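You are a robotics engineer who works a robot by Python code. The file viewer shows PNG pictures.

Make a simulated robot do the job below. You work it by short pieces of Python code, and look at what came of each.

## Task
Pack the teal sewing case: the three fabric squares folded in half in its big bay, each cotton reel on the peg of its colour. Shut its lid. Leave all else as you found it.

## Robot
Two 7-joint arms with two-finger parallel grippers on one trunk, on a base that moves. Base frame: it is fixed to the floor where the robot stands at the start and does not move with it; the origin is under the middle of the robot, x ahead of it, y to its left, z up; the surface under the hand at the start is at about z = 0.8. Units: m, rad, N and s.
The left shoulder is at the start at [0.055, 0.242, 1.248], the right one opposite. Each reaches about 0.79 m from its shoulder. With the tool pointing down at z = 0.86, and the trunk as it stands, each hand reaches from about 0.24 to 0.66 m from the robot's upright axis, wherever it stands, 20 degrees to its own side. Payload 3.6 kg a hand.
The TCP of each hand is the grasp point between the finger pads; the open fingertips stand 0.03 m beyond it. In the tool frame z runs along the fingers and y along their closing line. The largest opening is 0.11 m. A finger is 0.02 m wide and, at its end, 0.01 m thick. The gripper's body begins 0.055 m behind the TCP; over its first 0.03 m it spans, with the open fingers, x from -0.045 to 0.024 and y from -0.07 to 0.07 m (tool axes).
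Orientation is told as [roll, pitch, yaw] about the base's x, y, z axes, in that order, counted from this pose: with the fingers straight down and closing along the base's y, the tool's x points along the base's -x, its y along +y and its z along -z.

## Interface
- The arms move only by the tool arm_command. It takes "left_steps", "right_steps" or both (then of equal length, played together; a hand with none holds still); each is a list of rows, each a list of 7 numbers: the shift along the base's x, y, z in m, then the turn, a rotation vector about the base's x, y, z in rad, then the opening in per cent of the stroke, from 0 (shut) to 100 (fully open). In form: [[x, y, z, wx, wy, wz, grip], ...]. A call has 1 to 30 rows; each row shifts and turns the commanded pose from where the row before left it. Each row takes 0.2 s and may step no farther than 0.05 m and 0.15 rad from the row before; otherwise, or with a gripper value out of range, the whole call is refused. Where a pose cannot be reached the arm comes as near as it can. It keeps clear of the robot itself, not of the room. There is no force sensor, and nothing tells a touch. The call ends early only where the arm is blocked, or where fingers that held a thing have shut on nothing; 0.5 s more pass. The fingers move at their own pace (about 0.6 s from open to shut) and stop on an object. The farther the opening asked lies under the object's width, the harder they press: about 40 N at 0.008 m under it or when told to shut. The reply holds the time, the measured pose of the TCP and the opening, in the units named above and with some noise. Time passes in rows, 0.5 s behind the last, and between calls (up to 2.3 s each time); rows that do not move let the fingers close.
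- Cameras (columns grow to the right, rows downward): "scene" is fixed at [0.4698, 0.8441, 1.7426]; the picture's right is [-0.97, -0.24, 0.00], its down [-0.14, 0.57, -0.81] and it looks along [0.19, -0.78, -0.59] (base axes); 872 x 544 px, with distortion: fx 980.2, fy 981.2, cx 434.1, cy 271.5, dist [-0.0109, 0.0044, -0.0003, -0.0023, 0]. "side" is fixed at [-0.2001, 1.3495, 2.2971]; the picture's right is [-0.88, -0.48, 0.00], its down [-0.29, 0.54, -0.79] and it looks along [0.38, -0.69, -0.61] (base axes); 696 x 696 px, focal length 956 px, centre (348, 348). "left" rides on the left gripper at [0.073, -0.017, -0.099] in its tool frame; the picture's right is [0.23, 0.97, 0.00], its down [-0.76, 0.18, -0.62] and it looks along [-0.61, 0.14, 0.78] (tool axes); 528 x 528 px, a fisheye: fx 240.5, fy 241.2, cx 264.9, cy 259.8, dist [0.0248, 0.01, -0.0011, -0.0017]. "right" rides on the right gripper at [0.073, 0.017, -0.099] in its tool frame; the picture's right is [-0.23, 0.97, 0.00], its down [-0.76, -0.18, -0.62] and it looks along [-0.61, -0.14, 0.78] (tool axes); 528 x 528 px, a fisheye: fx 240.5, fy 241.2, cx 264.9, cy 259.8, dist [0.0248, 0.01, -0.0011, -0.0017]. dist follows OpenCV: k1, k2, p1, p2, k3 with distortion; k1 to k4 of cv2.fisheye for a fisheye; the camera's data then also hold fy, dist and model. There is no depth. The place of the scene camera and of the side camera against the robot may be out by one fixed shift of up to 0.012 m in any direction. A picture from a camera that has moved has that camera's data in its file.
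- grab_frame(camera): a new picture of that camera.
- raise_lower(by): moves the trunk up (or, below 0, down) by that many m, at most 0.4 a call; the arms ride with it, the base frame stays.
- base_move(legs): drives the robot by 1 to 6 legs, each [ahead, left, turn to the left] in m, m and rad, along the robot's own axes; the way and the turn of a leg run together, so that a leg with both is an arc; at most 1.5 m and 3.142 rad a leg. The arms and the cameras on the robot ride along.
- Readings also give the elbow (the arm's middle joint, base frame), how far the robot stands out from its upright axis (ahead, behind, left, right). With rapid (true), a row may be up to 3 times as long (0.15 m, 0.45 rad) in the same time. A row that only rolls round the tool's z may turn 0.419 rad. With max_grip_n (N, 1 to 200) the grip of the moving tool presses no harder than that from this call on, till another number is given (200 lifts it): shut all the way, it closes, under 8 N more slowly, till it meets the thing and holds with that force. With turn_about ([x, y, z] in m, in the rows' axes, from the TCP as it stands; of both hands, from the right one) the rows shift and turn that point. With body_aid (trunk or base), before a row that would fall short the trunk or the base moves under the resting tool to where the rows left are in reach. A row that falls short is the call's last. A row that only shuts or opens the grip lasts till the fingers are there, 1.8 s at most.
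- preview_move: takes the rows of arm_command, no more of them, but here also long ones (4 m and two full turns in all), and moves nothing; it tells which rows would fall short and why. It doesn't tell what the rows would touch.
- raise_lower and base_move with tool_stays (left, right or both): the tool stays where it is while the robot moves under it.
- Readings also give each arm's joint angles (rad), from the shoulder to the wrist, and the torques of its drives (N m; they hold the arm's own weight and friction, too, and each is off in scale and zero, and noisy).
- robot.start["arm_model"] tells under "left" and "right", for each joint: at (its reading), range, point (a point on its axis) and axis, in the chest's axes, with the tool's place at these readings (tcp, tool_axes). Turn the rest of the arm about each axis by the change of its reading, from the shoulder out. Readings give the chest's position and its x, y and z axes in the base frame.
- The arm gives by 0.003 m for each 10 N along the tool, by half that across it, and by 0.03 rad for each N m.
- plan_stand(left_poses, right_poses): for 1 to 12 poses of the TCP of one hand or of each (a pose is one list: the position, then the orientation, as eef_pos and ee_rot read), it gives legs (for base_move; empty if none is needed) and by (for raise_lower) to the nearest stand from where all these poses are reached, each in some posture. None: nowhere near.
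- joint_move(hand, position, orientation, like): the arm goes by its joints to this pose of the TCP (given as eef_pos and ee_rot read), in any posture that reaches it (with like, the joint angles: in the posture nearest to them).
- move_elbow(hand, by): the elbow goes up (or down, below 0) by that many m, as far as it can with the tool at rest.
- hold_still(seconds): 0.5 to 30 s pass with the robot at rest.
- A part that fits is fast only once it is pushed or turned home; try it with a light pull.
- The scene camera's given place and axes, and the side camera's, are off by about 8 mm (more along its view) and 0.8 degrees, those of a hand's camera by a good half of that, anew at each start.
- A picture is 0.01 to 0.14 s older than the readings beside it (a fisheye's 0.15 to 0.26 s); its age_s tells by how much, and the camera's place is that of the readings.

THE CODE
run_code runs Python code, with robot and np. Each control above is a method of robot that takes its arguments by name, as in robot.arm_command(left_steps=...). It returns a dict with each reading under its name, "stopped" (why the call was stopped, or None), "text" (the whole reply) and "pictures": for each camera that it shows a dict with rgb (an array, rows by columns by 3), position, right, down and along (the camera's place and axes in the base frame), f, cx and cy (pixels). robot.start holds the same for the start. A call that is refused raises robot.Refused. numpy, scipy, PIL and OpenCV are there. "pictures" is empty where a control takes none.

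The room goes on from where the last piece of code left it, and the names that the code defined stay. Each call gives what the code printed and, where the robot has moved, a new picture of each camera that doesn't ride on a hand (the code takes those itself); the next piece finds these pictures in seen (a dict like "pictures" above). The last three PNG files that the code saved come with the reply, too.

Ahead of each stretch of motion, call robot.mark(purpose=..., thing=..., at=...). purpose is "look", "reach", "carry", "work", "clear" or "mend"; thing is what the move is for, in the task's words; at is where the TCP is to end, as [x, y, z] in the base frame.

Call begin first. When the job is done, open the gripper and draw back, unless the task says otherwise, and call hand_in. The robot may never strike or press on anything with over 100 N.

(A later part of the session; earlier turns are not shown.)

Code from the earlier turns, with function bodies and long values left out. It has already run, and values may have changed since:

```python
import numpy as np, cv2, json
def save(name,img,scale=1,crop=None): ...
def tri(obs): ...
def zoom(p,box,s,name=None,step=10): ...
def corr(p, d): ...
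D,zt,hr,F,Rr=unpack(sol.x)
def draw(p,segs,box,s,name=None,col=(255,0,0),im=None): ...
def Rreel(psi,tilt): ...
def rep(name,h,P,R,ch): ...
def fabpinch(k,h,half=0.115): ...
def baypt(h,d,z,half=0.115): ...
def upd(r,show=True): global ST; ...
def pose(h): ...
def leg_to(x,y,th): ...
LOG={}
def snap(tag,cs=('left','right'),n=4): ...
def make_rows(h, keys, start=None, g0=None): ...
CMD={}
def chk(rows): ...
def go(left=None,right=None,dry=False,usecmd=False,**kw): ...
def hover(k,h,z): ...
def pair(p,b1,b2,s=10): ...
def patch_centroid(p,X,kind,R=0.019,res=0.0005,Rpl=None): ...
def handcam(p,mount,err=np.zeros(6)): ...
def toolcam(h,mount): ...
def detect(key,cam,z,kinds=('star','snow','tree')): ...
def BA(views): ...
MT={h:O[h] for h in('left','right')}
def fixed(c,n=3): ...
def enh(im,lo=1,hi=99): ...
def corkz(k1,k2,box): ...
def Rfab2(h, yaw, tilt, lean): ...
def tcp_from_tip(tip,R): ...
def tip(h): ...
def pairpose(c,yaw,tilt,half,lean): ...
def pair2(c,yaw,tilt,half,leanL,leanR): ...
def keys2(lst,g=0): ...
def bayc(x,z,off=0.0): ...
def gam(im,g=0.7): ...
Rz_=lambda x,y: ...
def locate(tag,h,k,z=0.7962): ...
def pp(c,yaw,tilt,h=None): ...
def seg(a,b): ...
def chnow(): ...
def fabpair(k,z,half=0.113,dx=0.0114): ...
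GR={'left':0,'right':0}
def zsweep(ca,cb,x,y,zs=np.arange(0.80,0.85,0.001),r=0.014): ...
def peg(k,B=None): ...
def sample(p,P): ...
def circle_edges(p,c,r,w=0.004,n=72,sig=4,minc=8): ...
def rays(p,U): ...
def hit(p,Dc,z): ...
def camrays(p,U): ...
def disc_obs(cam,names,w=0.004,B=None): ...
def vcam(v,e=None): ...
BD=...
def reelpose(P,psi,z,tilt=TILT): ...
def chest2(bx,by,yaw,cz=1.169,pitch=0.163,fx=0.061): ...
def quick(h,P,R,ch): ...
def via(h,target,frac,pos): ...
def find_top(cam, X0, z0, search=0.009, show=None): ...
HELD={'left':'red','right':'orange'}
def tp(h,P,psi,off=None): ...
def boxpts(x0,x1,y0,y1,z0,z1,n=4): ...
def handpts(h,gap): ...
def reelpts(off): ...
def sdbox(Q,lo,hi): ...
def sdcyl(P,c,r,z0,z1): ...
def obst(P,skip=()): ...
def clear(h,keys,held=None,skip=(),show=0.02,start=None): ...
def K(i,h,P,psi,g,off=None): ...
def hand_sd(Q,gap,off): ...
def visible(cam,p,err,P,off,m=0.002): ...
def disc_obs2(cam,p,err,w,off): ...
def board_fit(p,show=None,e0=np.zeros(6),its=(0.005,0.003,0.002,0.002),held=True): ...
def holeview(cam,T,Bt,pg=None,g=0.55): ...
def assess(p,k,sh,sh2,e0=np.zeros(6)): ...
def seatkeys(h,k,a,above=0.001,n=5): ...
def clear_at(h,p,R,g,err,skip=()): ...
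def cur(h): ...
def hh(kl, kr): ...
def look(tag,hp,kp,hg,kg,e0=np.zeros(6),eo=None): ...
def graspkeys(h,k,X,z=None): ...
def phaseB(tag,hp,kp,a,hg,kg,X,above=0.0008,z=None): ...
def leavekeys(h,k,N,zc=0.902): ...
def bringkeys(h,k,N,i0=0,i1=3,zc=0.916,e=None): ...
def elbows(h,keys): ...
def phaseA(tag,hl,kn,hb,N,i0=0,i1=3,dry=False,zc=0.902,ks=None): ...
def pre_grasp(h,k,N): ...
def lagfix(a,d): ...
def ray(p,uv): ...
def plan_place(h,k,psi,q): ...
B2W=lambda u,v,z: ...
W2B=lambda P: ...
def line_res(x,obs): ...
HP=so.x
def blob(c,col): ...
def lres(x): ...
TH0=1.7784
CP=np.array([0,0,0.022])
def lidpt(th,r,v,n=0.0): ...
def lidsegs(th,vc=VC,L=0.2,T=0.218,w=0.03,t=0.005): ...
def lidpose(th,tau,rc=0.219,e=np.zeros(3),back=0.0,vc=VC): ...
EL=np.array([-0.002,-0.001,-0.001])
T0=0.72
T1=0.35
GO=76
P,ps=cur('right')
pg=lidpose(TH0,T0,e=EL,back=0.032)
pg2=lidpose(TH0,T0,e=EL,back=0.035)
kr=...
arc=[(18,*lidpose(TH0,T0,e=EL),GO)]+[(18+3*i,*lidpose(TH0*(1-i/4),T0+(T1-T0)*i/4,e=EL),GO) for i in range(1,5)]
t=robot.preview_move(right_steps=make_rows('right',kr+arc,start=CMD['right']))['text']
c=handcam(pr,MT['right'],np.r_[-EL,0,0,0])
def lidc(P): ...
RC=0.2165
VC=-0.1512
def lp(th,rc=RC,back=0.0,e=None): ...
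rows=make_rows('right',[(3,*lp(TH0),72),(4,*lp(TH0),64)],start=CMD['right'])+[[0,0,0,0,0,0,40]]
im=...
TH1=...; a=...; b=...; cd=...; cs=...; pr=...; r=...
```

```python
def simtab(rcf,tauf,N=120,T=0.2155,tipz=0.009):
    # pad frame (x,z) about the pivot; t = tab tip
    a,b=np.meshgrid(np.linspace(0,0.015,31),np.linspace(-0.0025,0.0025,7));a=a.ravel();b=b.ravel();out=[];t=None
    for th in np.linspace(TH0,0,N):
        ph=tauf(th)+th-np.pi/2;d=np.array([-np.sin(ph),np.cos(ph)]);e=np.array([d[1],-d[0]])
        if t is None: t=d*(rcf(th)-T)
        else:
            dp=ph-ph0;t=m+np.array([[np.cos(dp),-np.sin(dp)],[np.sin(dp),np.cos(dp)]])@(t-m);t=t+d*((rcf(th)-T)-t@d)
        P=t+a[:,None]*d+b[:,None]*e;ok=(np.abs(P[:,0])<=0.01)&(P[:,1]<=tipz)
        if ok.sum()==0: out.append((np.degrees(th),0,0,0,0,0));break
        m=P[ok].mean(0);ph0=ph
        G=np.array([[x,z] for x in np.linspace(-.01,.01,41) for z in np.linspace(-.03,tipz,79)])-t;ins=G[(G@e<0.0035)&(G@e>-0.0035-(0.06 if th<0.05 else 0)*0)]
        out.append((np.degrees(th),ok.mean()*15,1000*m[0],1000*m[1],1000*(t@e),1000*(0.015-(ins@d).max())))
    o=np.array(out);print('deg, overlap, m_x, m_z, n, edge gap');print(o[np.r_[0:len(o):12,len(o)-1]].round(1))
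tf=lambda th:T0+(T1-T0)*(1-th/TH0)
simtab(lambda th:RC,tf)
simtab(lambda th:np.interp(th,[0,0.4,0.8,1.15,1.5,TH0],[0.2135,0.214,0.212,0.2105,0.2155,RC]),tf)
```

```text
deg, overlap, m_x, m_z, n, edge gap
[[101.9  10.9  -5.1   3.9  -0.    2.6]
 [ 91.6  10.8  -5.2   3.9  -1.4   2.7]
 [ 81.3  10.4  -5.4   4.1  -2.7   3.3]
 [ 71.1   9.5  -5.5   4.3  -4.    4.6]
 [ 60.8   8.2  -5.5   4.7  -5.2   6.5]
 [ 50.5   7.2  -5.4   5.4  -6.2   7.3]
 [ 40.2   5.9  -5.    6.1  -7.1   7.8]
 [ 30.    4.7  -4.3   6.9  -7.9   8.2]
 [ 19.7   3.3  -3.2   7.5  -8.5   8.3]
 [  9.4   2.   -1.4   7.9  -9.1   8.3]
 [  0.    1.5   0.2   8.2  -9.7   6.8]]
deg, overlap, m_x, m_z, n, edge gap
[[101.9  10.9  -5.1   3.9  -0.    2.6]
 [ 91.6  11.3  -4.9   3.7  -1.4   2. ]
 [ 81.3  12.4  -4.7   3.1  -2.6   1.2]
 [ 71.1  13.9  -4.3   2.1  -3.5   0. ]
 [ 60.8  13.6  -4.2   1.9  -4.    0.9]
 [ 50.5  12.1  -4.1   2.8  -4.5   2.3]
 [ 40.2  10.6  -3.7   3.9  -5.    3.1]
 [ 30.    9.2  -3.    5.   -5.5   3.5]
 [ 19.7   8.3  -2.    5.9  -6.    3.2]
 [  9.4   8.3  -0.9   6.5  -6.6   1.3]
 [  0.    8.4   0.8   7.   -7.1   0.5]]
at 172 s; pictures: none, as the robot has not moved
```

```python
def simrule(tauf,th_s,N=100,T=0.2155,tipz=0.009,g=0.0015):
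    a,b=np.meshgrid(np.linspace(0,0.015,31),np.linspace(-0.0025,0.0025,7));a=a.ravel();b=b.ravel();out=[];sl=0
    G0_=np.array([[x,z] for x in np.linspace(-.01,.01,81) for z in np.linspace(-.03,tipz,157)])
    t=None
    for th in np.linspace(th_s,0,N):
        ph=tauf(th)+th-np.pi/2;d=np.array([-np.sin(ph),np.cos(ph)]);e=np.array([d[1],-d[0]])
        if t is None: t=d*(RC-T)+e*(-0.0014)
        else:
            dp=ph-ph0;t=m+np.array([[np.cos(dp),-np.sin(dp)],[np.sin(dp),np.cos(dp)]])@(t-m)
        G=G0_-t;gap=0.015-(G[np.abs(G@e)<0.0035]@d).max()
        s=0
        if gap<g: s=g-gap
        elif th>1.1: s=-min(gap-g,0.0004)
        t=t+d*s;sl+=s
        P=t+a[:,None]*d+b[:,None]*e;ok=(np.abs(P[:,0])<=0.01)&(P[:,1]<=tipz);m=P[ok].mean(0);ph0=ph
        out.append((th,ok.mean()*15,1000*m[0],1000*m[1],1000*(t@e),1000*(gap+s),1000*sl,1000*(T+t@d)))
    o=np.array(out);print('th, overlap, m_x, m_z, n, edge gap, slip, rc');print(o[np.r_[0:len(o):9]].round(2));return o
tau1=tf(TH1);TE=0.42
tf2=lambda th:tau1+(TE-tau1)*(1-th/TH1)
SR=simrule(tf2,TH1)
```

```text
th, overlap, m_x, m_z, n, edge gap, slip, rc
[[  1.6   11.2   -5.08   3.76  -1.4    2.26  -0.4  216.1 ]
 [  1.45  12.17  -4.86   3.4   -2.36   1.5   -1.31 214.86]
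 [  1.31  12.24  -4.76   3.09  -3.22   1.5   -1.67 214.02]
 [  1.16  12.58  -4.57   2.57  -3.91   1.5   -2.39 212.68]
 [  1.02  12.65  -4.51   2.37  -4.41   1.97  -2.63 211.73]
 [  0.87  12.79  -4.46   2.44  -4.78   1.57  -2.63 210.95]
 [  0.73  12.24  -4.31   2.9   -5.05   1.5   -1.87 210.89]
 [  0.58  11.61  -3.92   3.63  -5.29   1.5   -0.75 211.15]
 [  0.44  10.92  -3.34   4.46  -5.53   1.5    0.59 211.6 ]
 [  0.29   9.88  -2.3    5.43  -5.81   1.5    2.46 212.55]
 [  0.15   8.36  -0.69   6.43  -6.21   1.5    4.93 214.07]
 [  0.     7.53   1.09   7.03  -6.79   1.5    6.66 214.8 ]]
at 172 s; pictures: none, as the robot has not moved
```

```python
rcf=lambda th:np.interp(th,[0,0.15,0.29,0.44,0.6,0.85,1.0,1.16,1.3,1.45,TH1],[0.215,0.2141,0.2129,0.212,0.2115,0.2113,0.2119,0.2128,0.2139,0.215,RC])
def lp2(th):
    R=Rreel(BD[3],tf2(th));s=1-th/TH1
    return lidpt(th,rcf(th),VC,0.003)+EL+s*np.array([0.001,0,0.0005])-R@CP,R
w=np.array([3,6,9,11,12,13,13,13,12,11,10,8,6.5,5,3.5,2.2,1.2,0.6]);ths=TH1-(TH1-0.02)*np.cumsum(w)/w.sum()
kr=[(i+1,*lp2(th),40) for i,th in enumerate(ths)]
elbows('right',kr)
robot.mark(purpose='work',thing="shut the sewing case's lid",at=[float(v) for v in kr[-1][1]])
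r=go(None,kr,usecmd=True)
pl,pr,ps_,pd_=snap('58',('left','right','scene','side'),n=8)
save('a.png',np.hstack([pl['rgb'],pr['rgb']]),1.5)
cs=corr(ps_,D['scene']);cd=corr(pd_,D['side'])
a=draw(dict(cs,rgb=gam(cs['rgb'])),lidsegs(0,VC,T=0.2155),np.array((320,290,580,544)),3.2);b=draw(dict(cd,rgb=gam(cd['rgb'])),lidsegs(0,VC,T=0.2155),np.array((180,335,390,540)),3.97)
save('b.png',np.hstack([a[:810],b[:810]]))
```

```text
right elbow end [ 0.4396 -0.2832  1.1523] y range -0.29 -0.23 q [ 1.72  0.76 -1.97  2.2  -2.7   1.48  1.21]
{'right_steps': (18, np.float64(0.0305), np.float64(0.024))}
stopped: None | t 175.6 | base [0.0945, 0.1363, 0.054] chest [0.1545, 0.1407, 1.1704] 0.163 out [0.51, 0.31, 0.6, 0.51]
  left [0.5552, 0.4335, 0.949] [0.002, 0.522, 2.74] gap 0.046 q [1.99, 1.23, -2.06, 2.21, -2.25, 1.03, 0.39] el [0.276, 0.6742, 1.187] tq [10.11, -2.72, 6.41, 0.56, -0.33, -0.56, 0.1]
  right [0.5601, -0.0117, 0.8857] [0.007, 0.434, -3.109] gap 0.0598 q [1.74, 0.76, -1.97, 2.2, -2.7, 1.49, 1.21] el [0.44, -0.2831, 1.1562] tq [9.83, -0.1, 3.22, 3.1, 0.83, 0.16, -0.04]
{"right joints allow a turn about the tool's z of": [2.094, -4.712]} []
at 176 s; pictures: scene, side, a.png, b.png
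```

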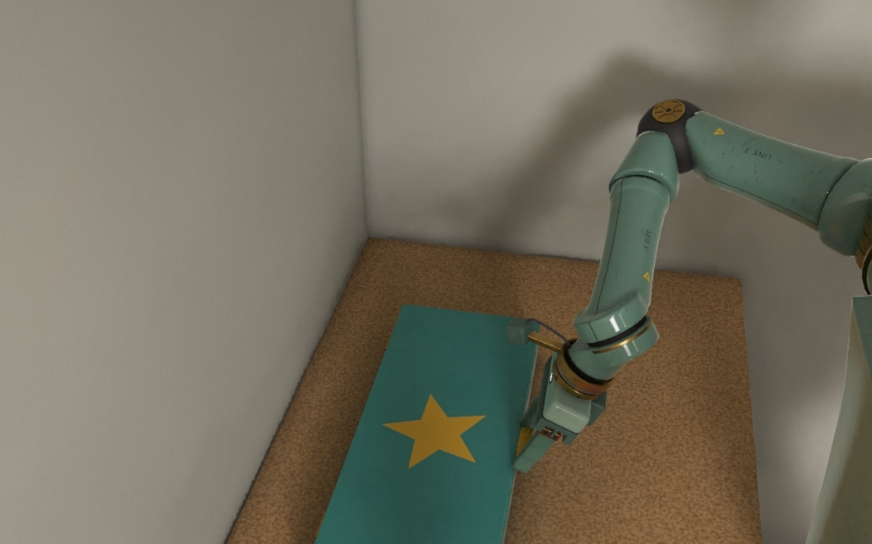

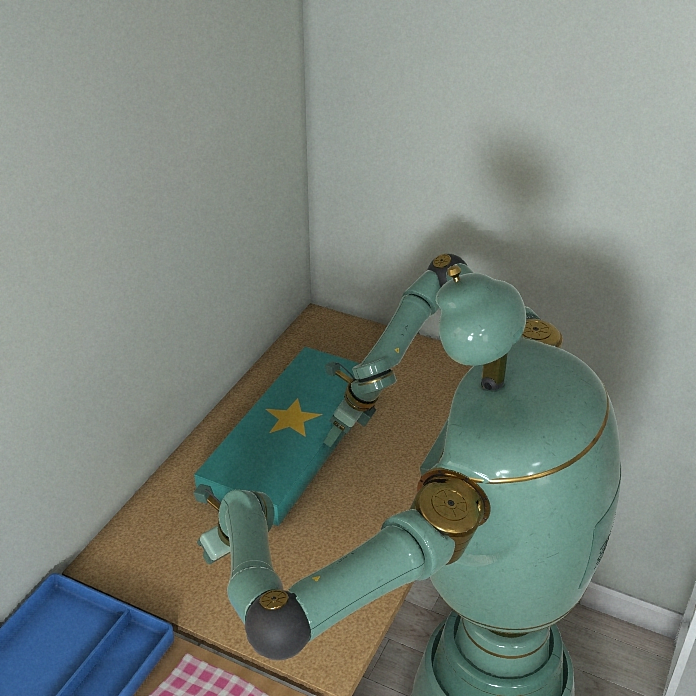

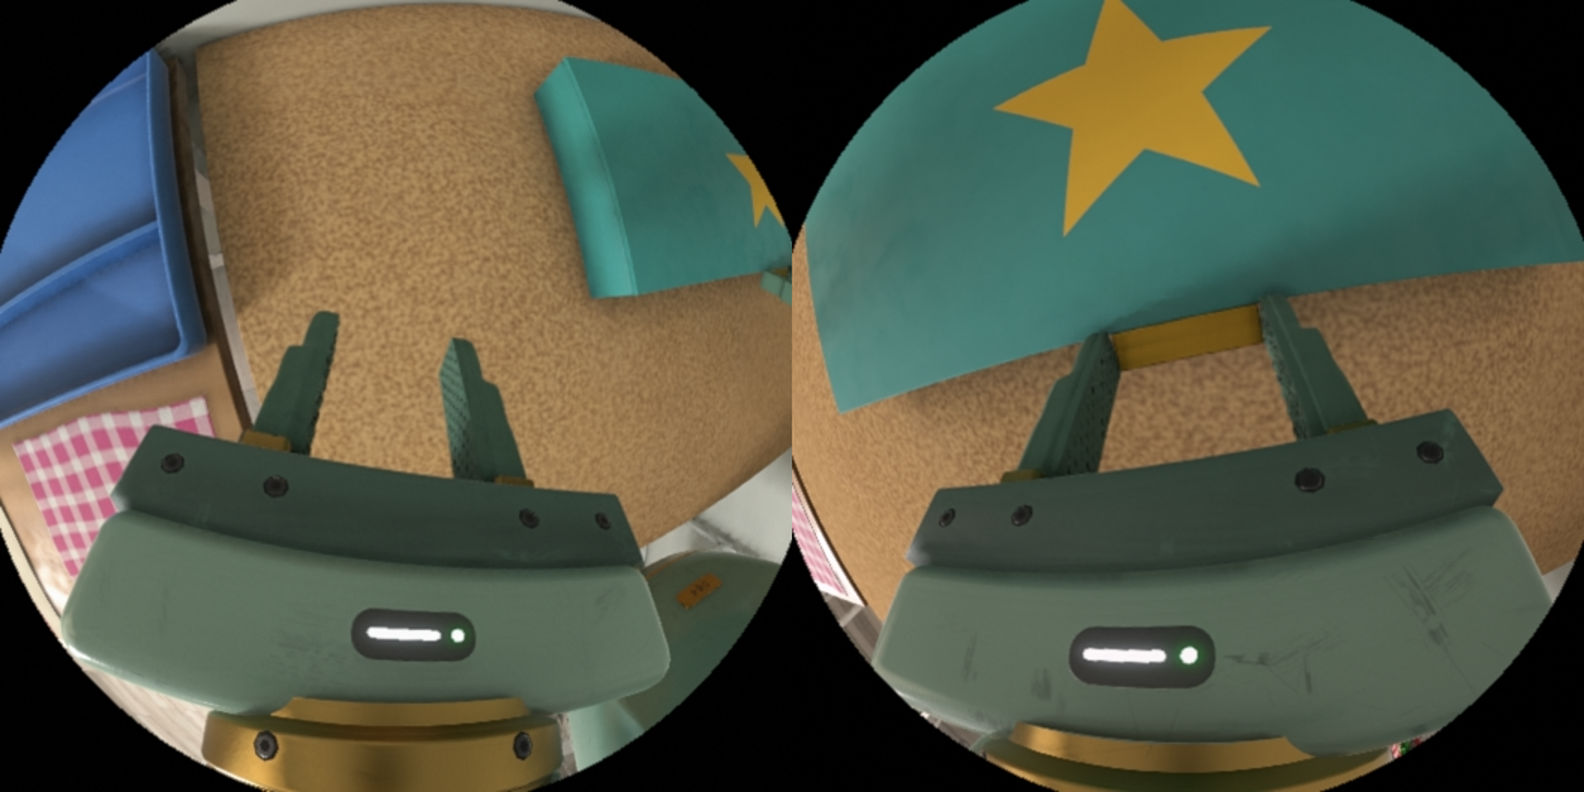

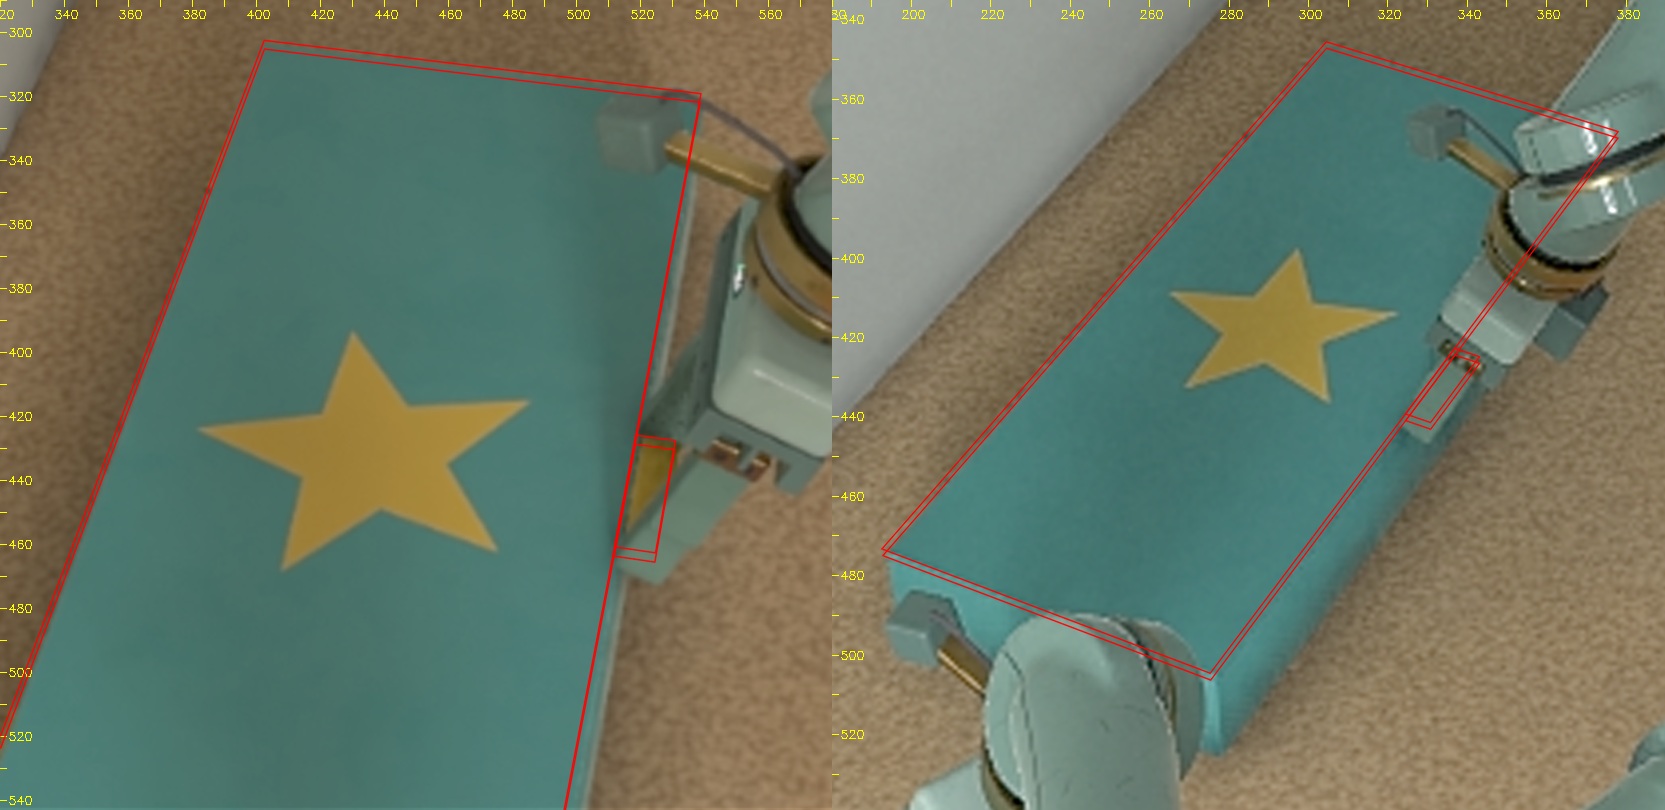

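```python
print(CMD['right'][0],pose('right')[0])
p0=LOG['55','left']
save('a.png',np.hstack([zoom(p0,(345,25,465,215),5),zoom(pl,(345,25,465,215),5)]))
```

```text
[ 0.5576 -0.0107  0.8815] [ 0.5601 -0.0117  0.8857]
at 176 s; pictures: a.png
```

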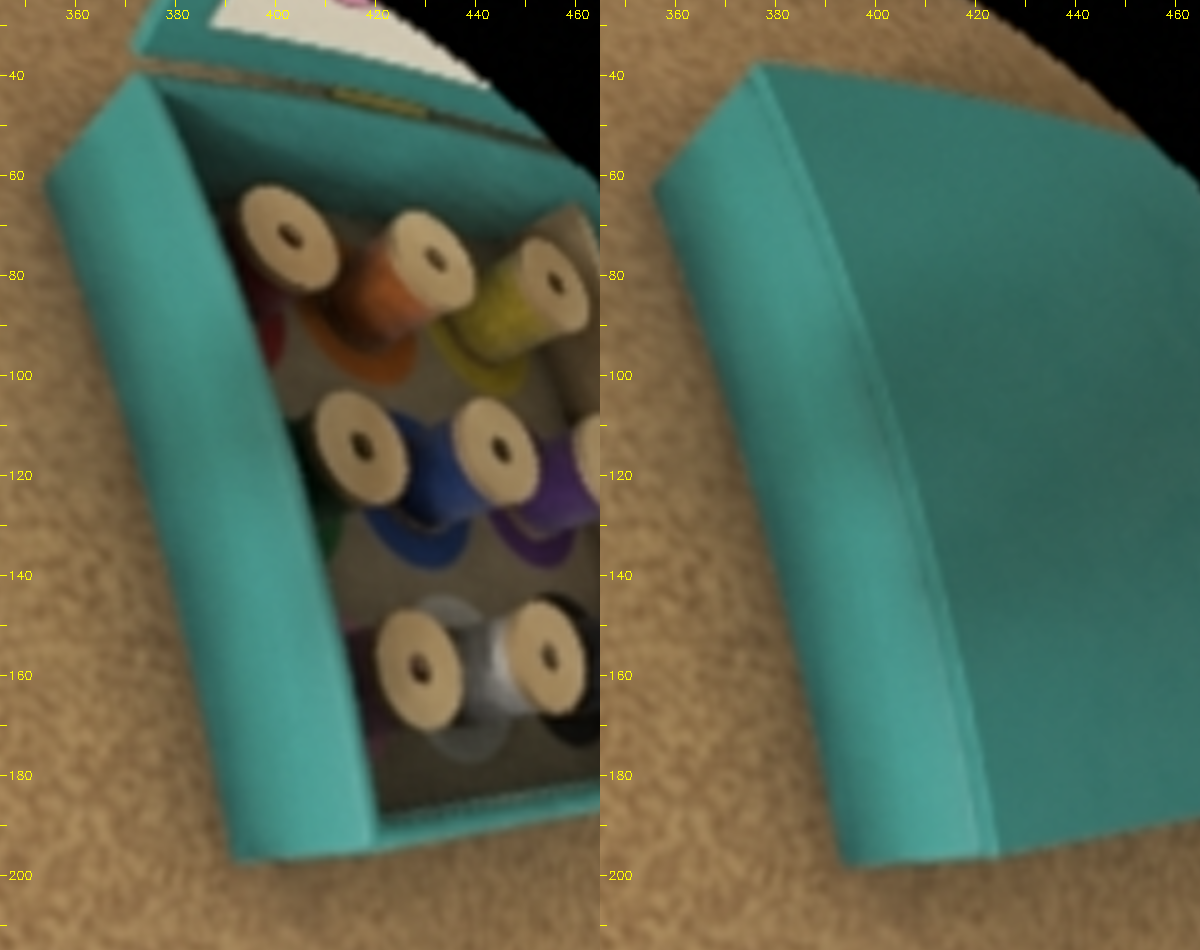

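```python
p,R=CMD['right']
kr=[(2,p+[0,0,0.003],R,70),(3,p+[-0.002,0,0.006],R,76),(5,p+[-0.018,-0.002,0.045],R,76),(9,np.array([0.525,-0.05,0.99]),Rreel(0.1,0.35),76)]
elbows('right',kr)
robot.mark(purpose='clear',thing="the sewing case's lid",at=[0.525,-0.05,0.99])
r=go(None,kr,usecmd=True,max_grip_n=200)
pl,pr,ps_,pd_=snap('59',('left','right','scene','side'),n=8)
save('a.png',np.hstack([pl['rgb'],pr['rgb']]),1.5)
save('b.png',np.hstack([LOG['0','side']['rgb'],pd_['rgb']]),1.15)
save('c.png',np.hstack([zoom(LOG['58','left'],(345,25,465,215),5),zoom(pl,(345,25,465,215),5)]))
```

```text
right elbow end [ 0.3893 -0.3338  1.2128] y range -0.334 -0.283 q [ 2.01  0.98 -1.87  2.38 -2.34  1.59  0.92]
{'right_steps': (9, np.float64(0.0243), np.float64(0.033))}
stopped: None | t 178.4 | base [0.0945, 0.1363, 0.054] chest [0.1552, 0.1408, 1.1687] 0.164 out [0.51, 0.31, 0.6, 0.55]
  left [0.5555, 0.4336, 0.9488] [0.002, 0.52, 2.742] gap 0.046 q [2.0, 1.23, -2.06, 2.21, -2.24, 1.04, 0.39] el [0.2758, 0.6751, 1.1861] tq [10.96, -2.3, 6.66, 0.52, -0.29, -0.49, 0.04]
  right [0.5267, -0.0512, 0.99] [0.0, 0.353, -3.042] gap 0.0832 q [2.02, 0.99, -1.87, 2.38, -2.34, 1.6, 0.91] el [0.389, -0.3349, 1.2121] tq [12.34, -0.16, 6.89, 0.38, -0.31, -0.16, -0.13]
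{"right joints allow a turn about the tool's z of": [2.618, -4.189]} []
at 178 s; pictures: scene, side, a.png, b.png, c.png
```

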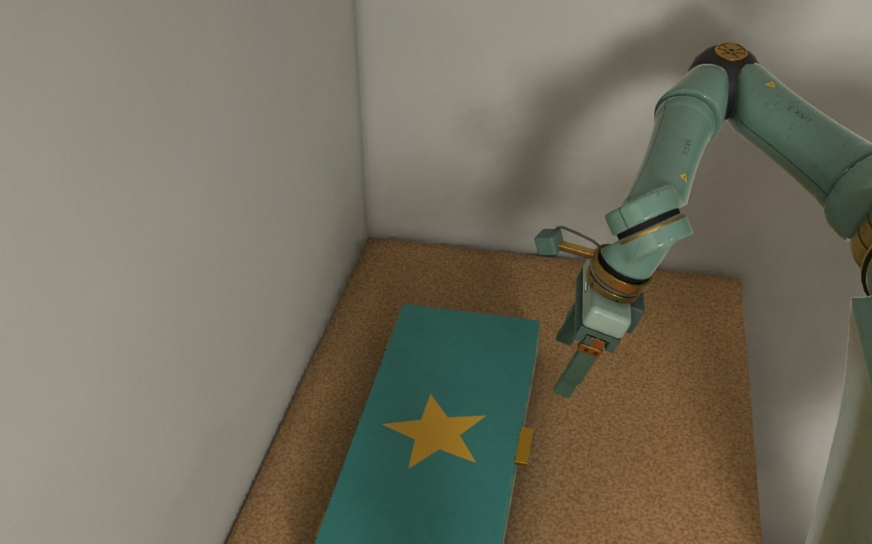

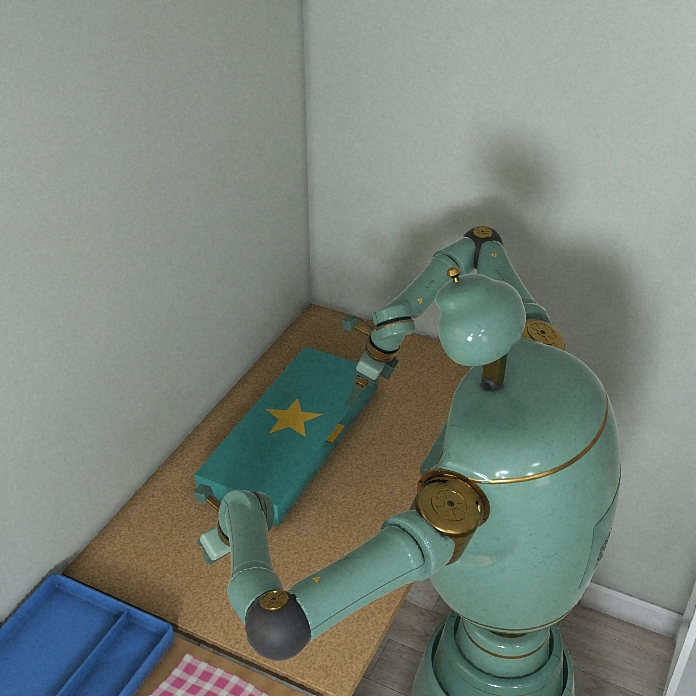

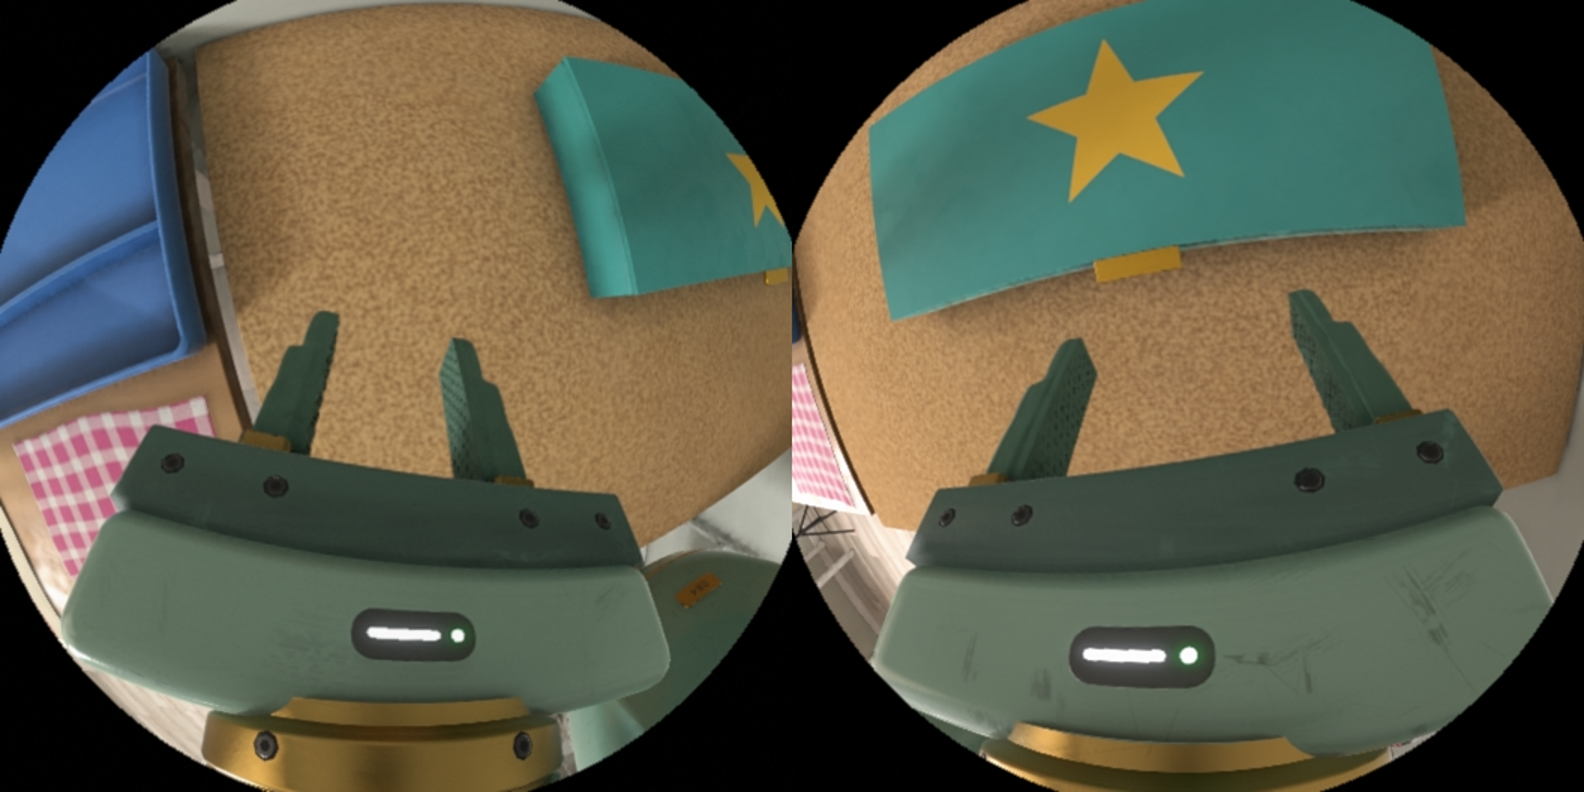

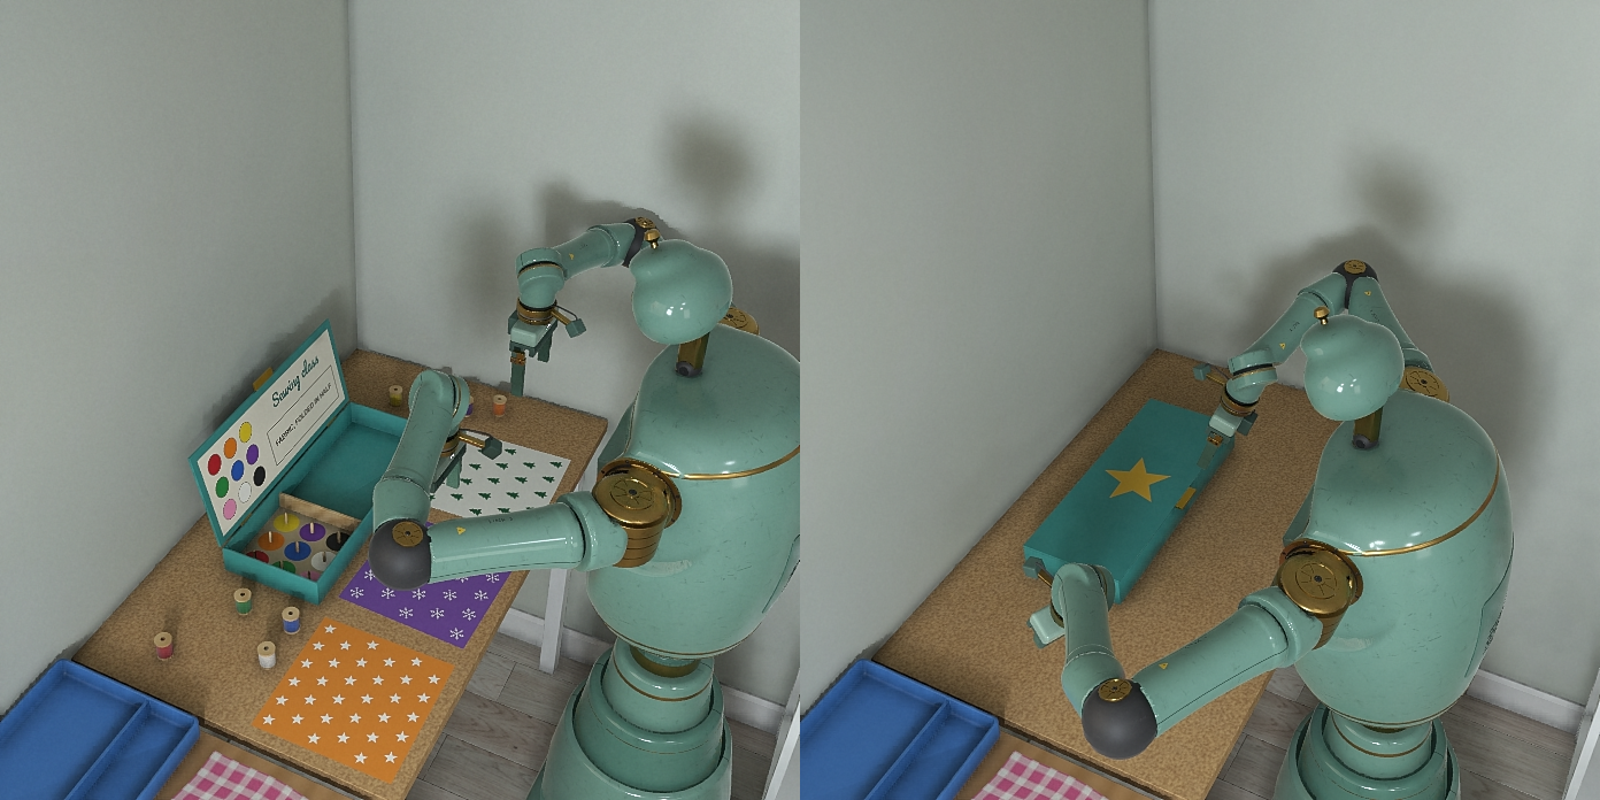

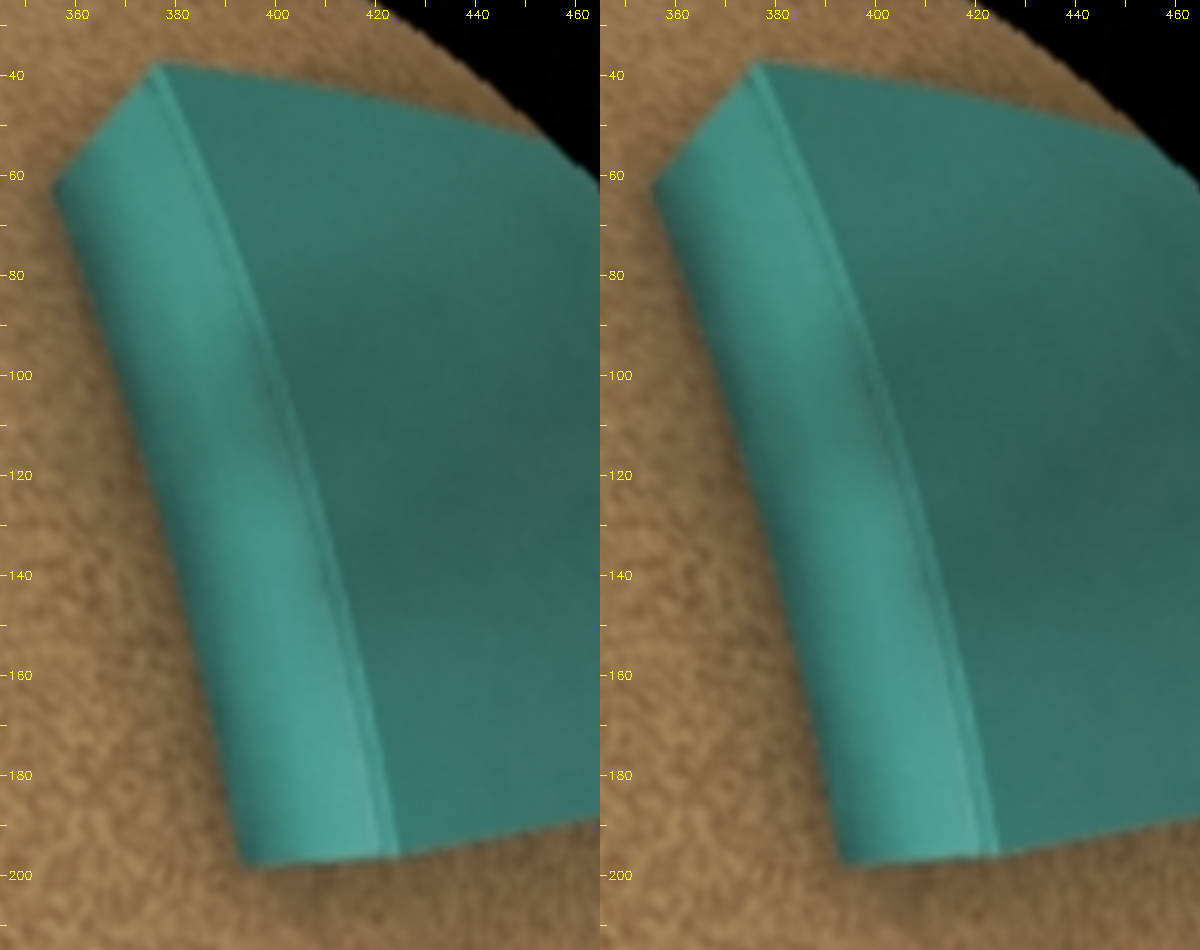

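Request:
hand_in()

```text
Handed in.
```

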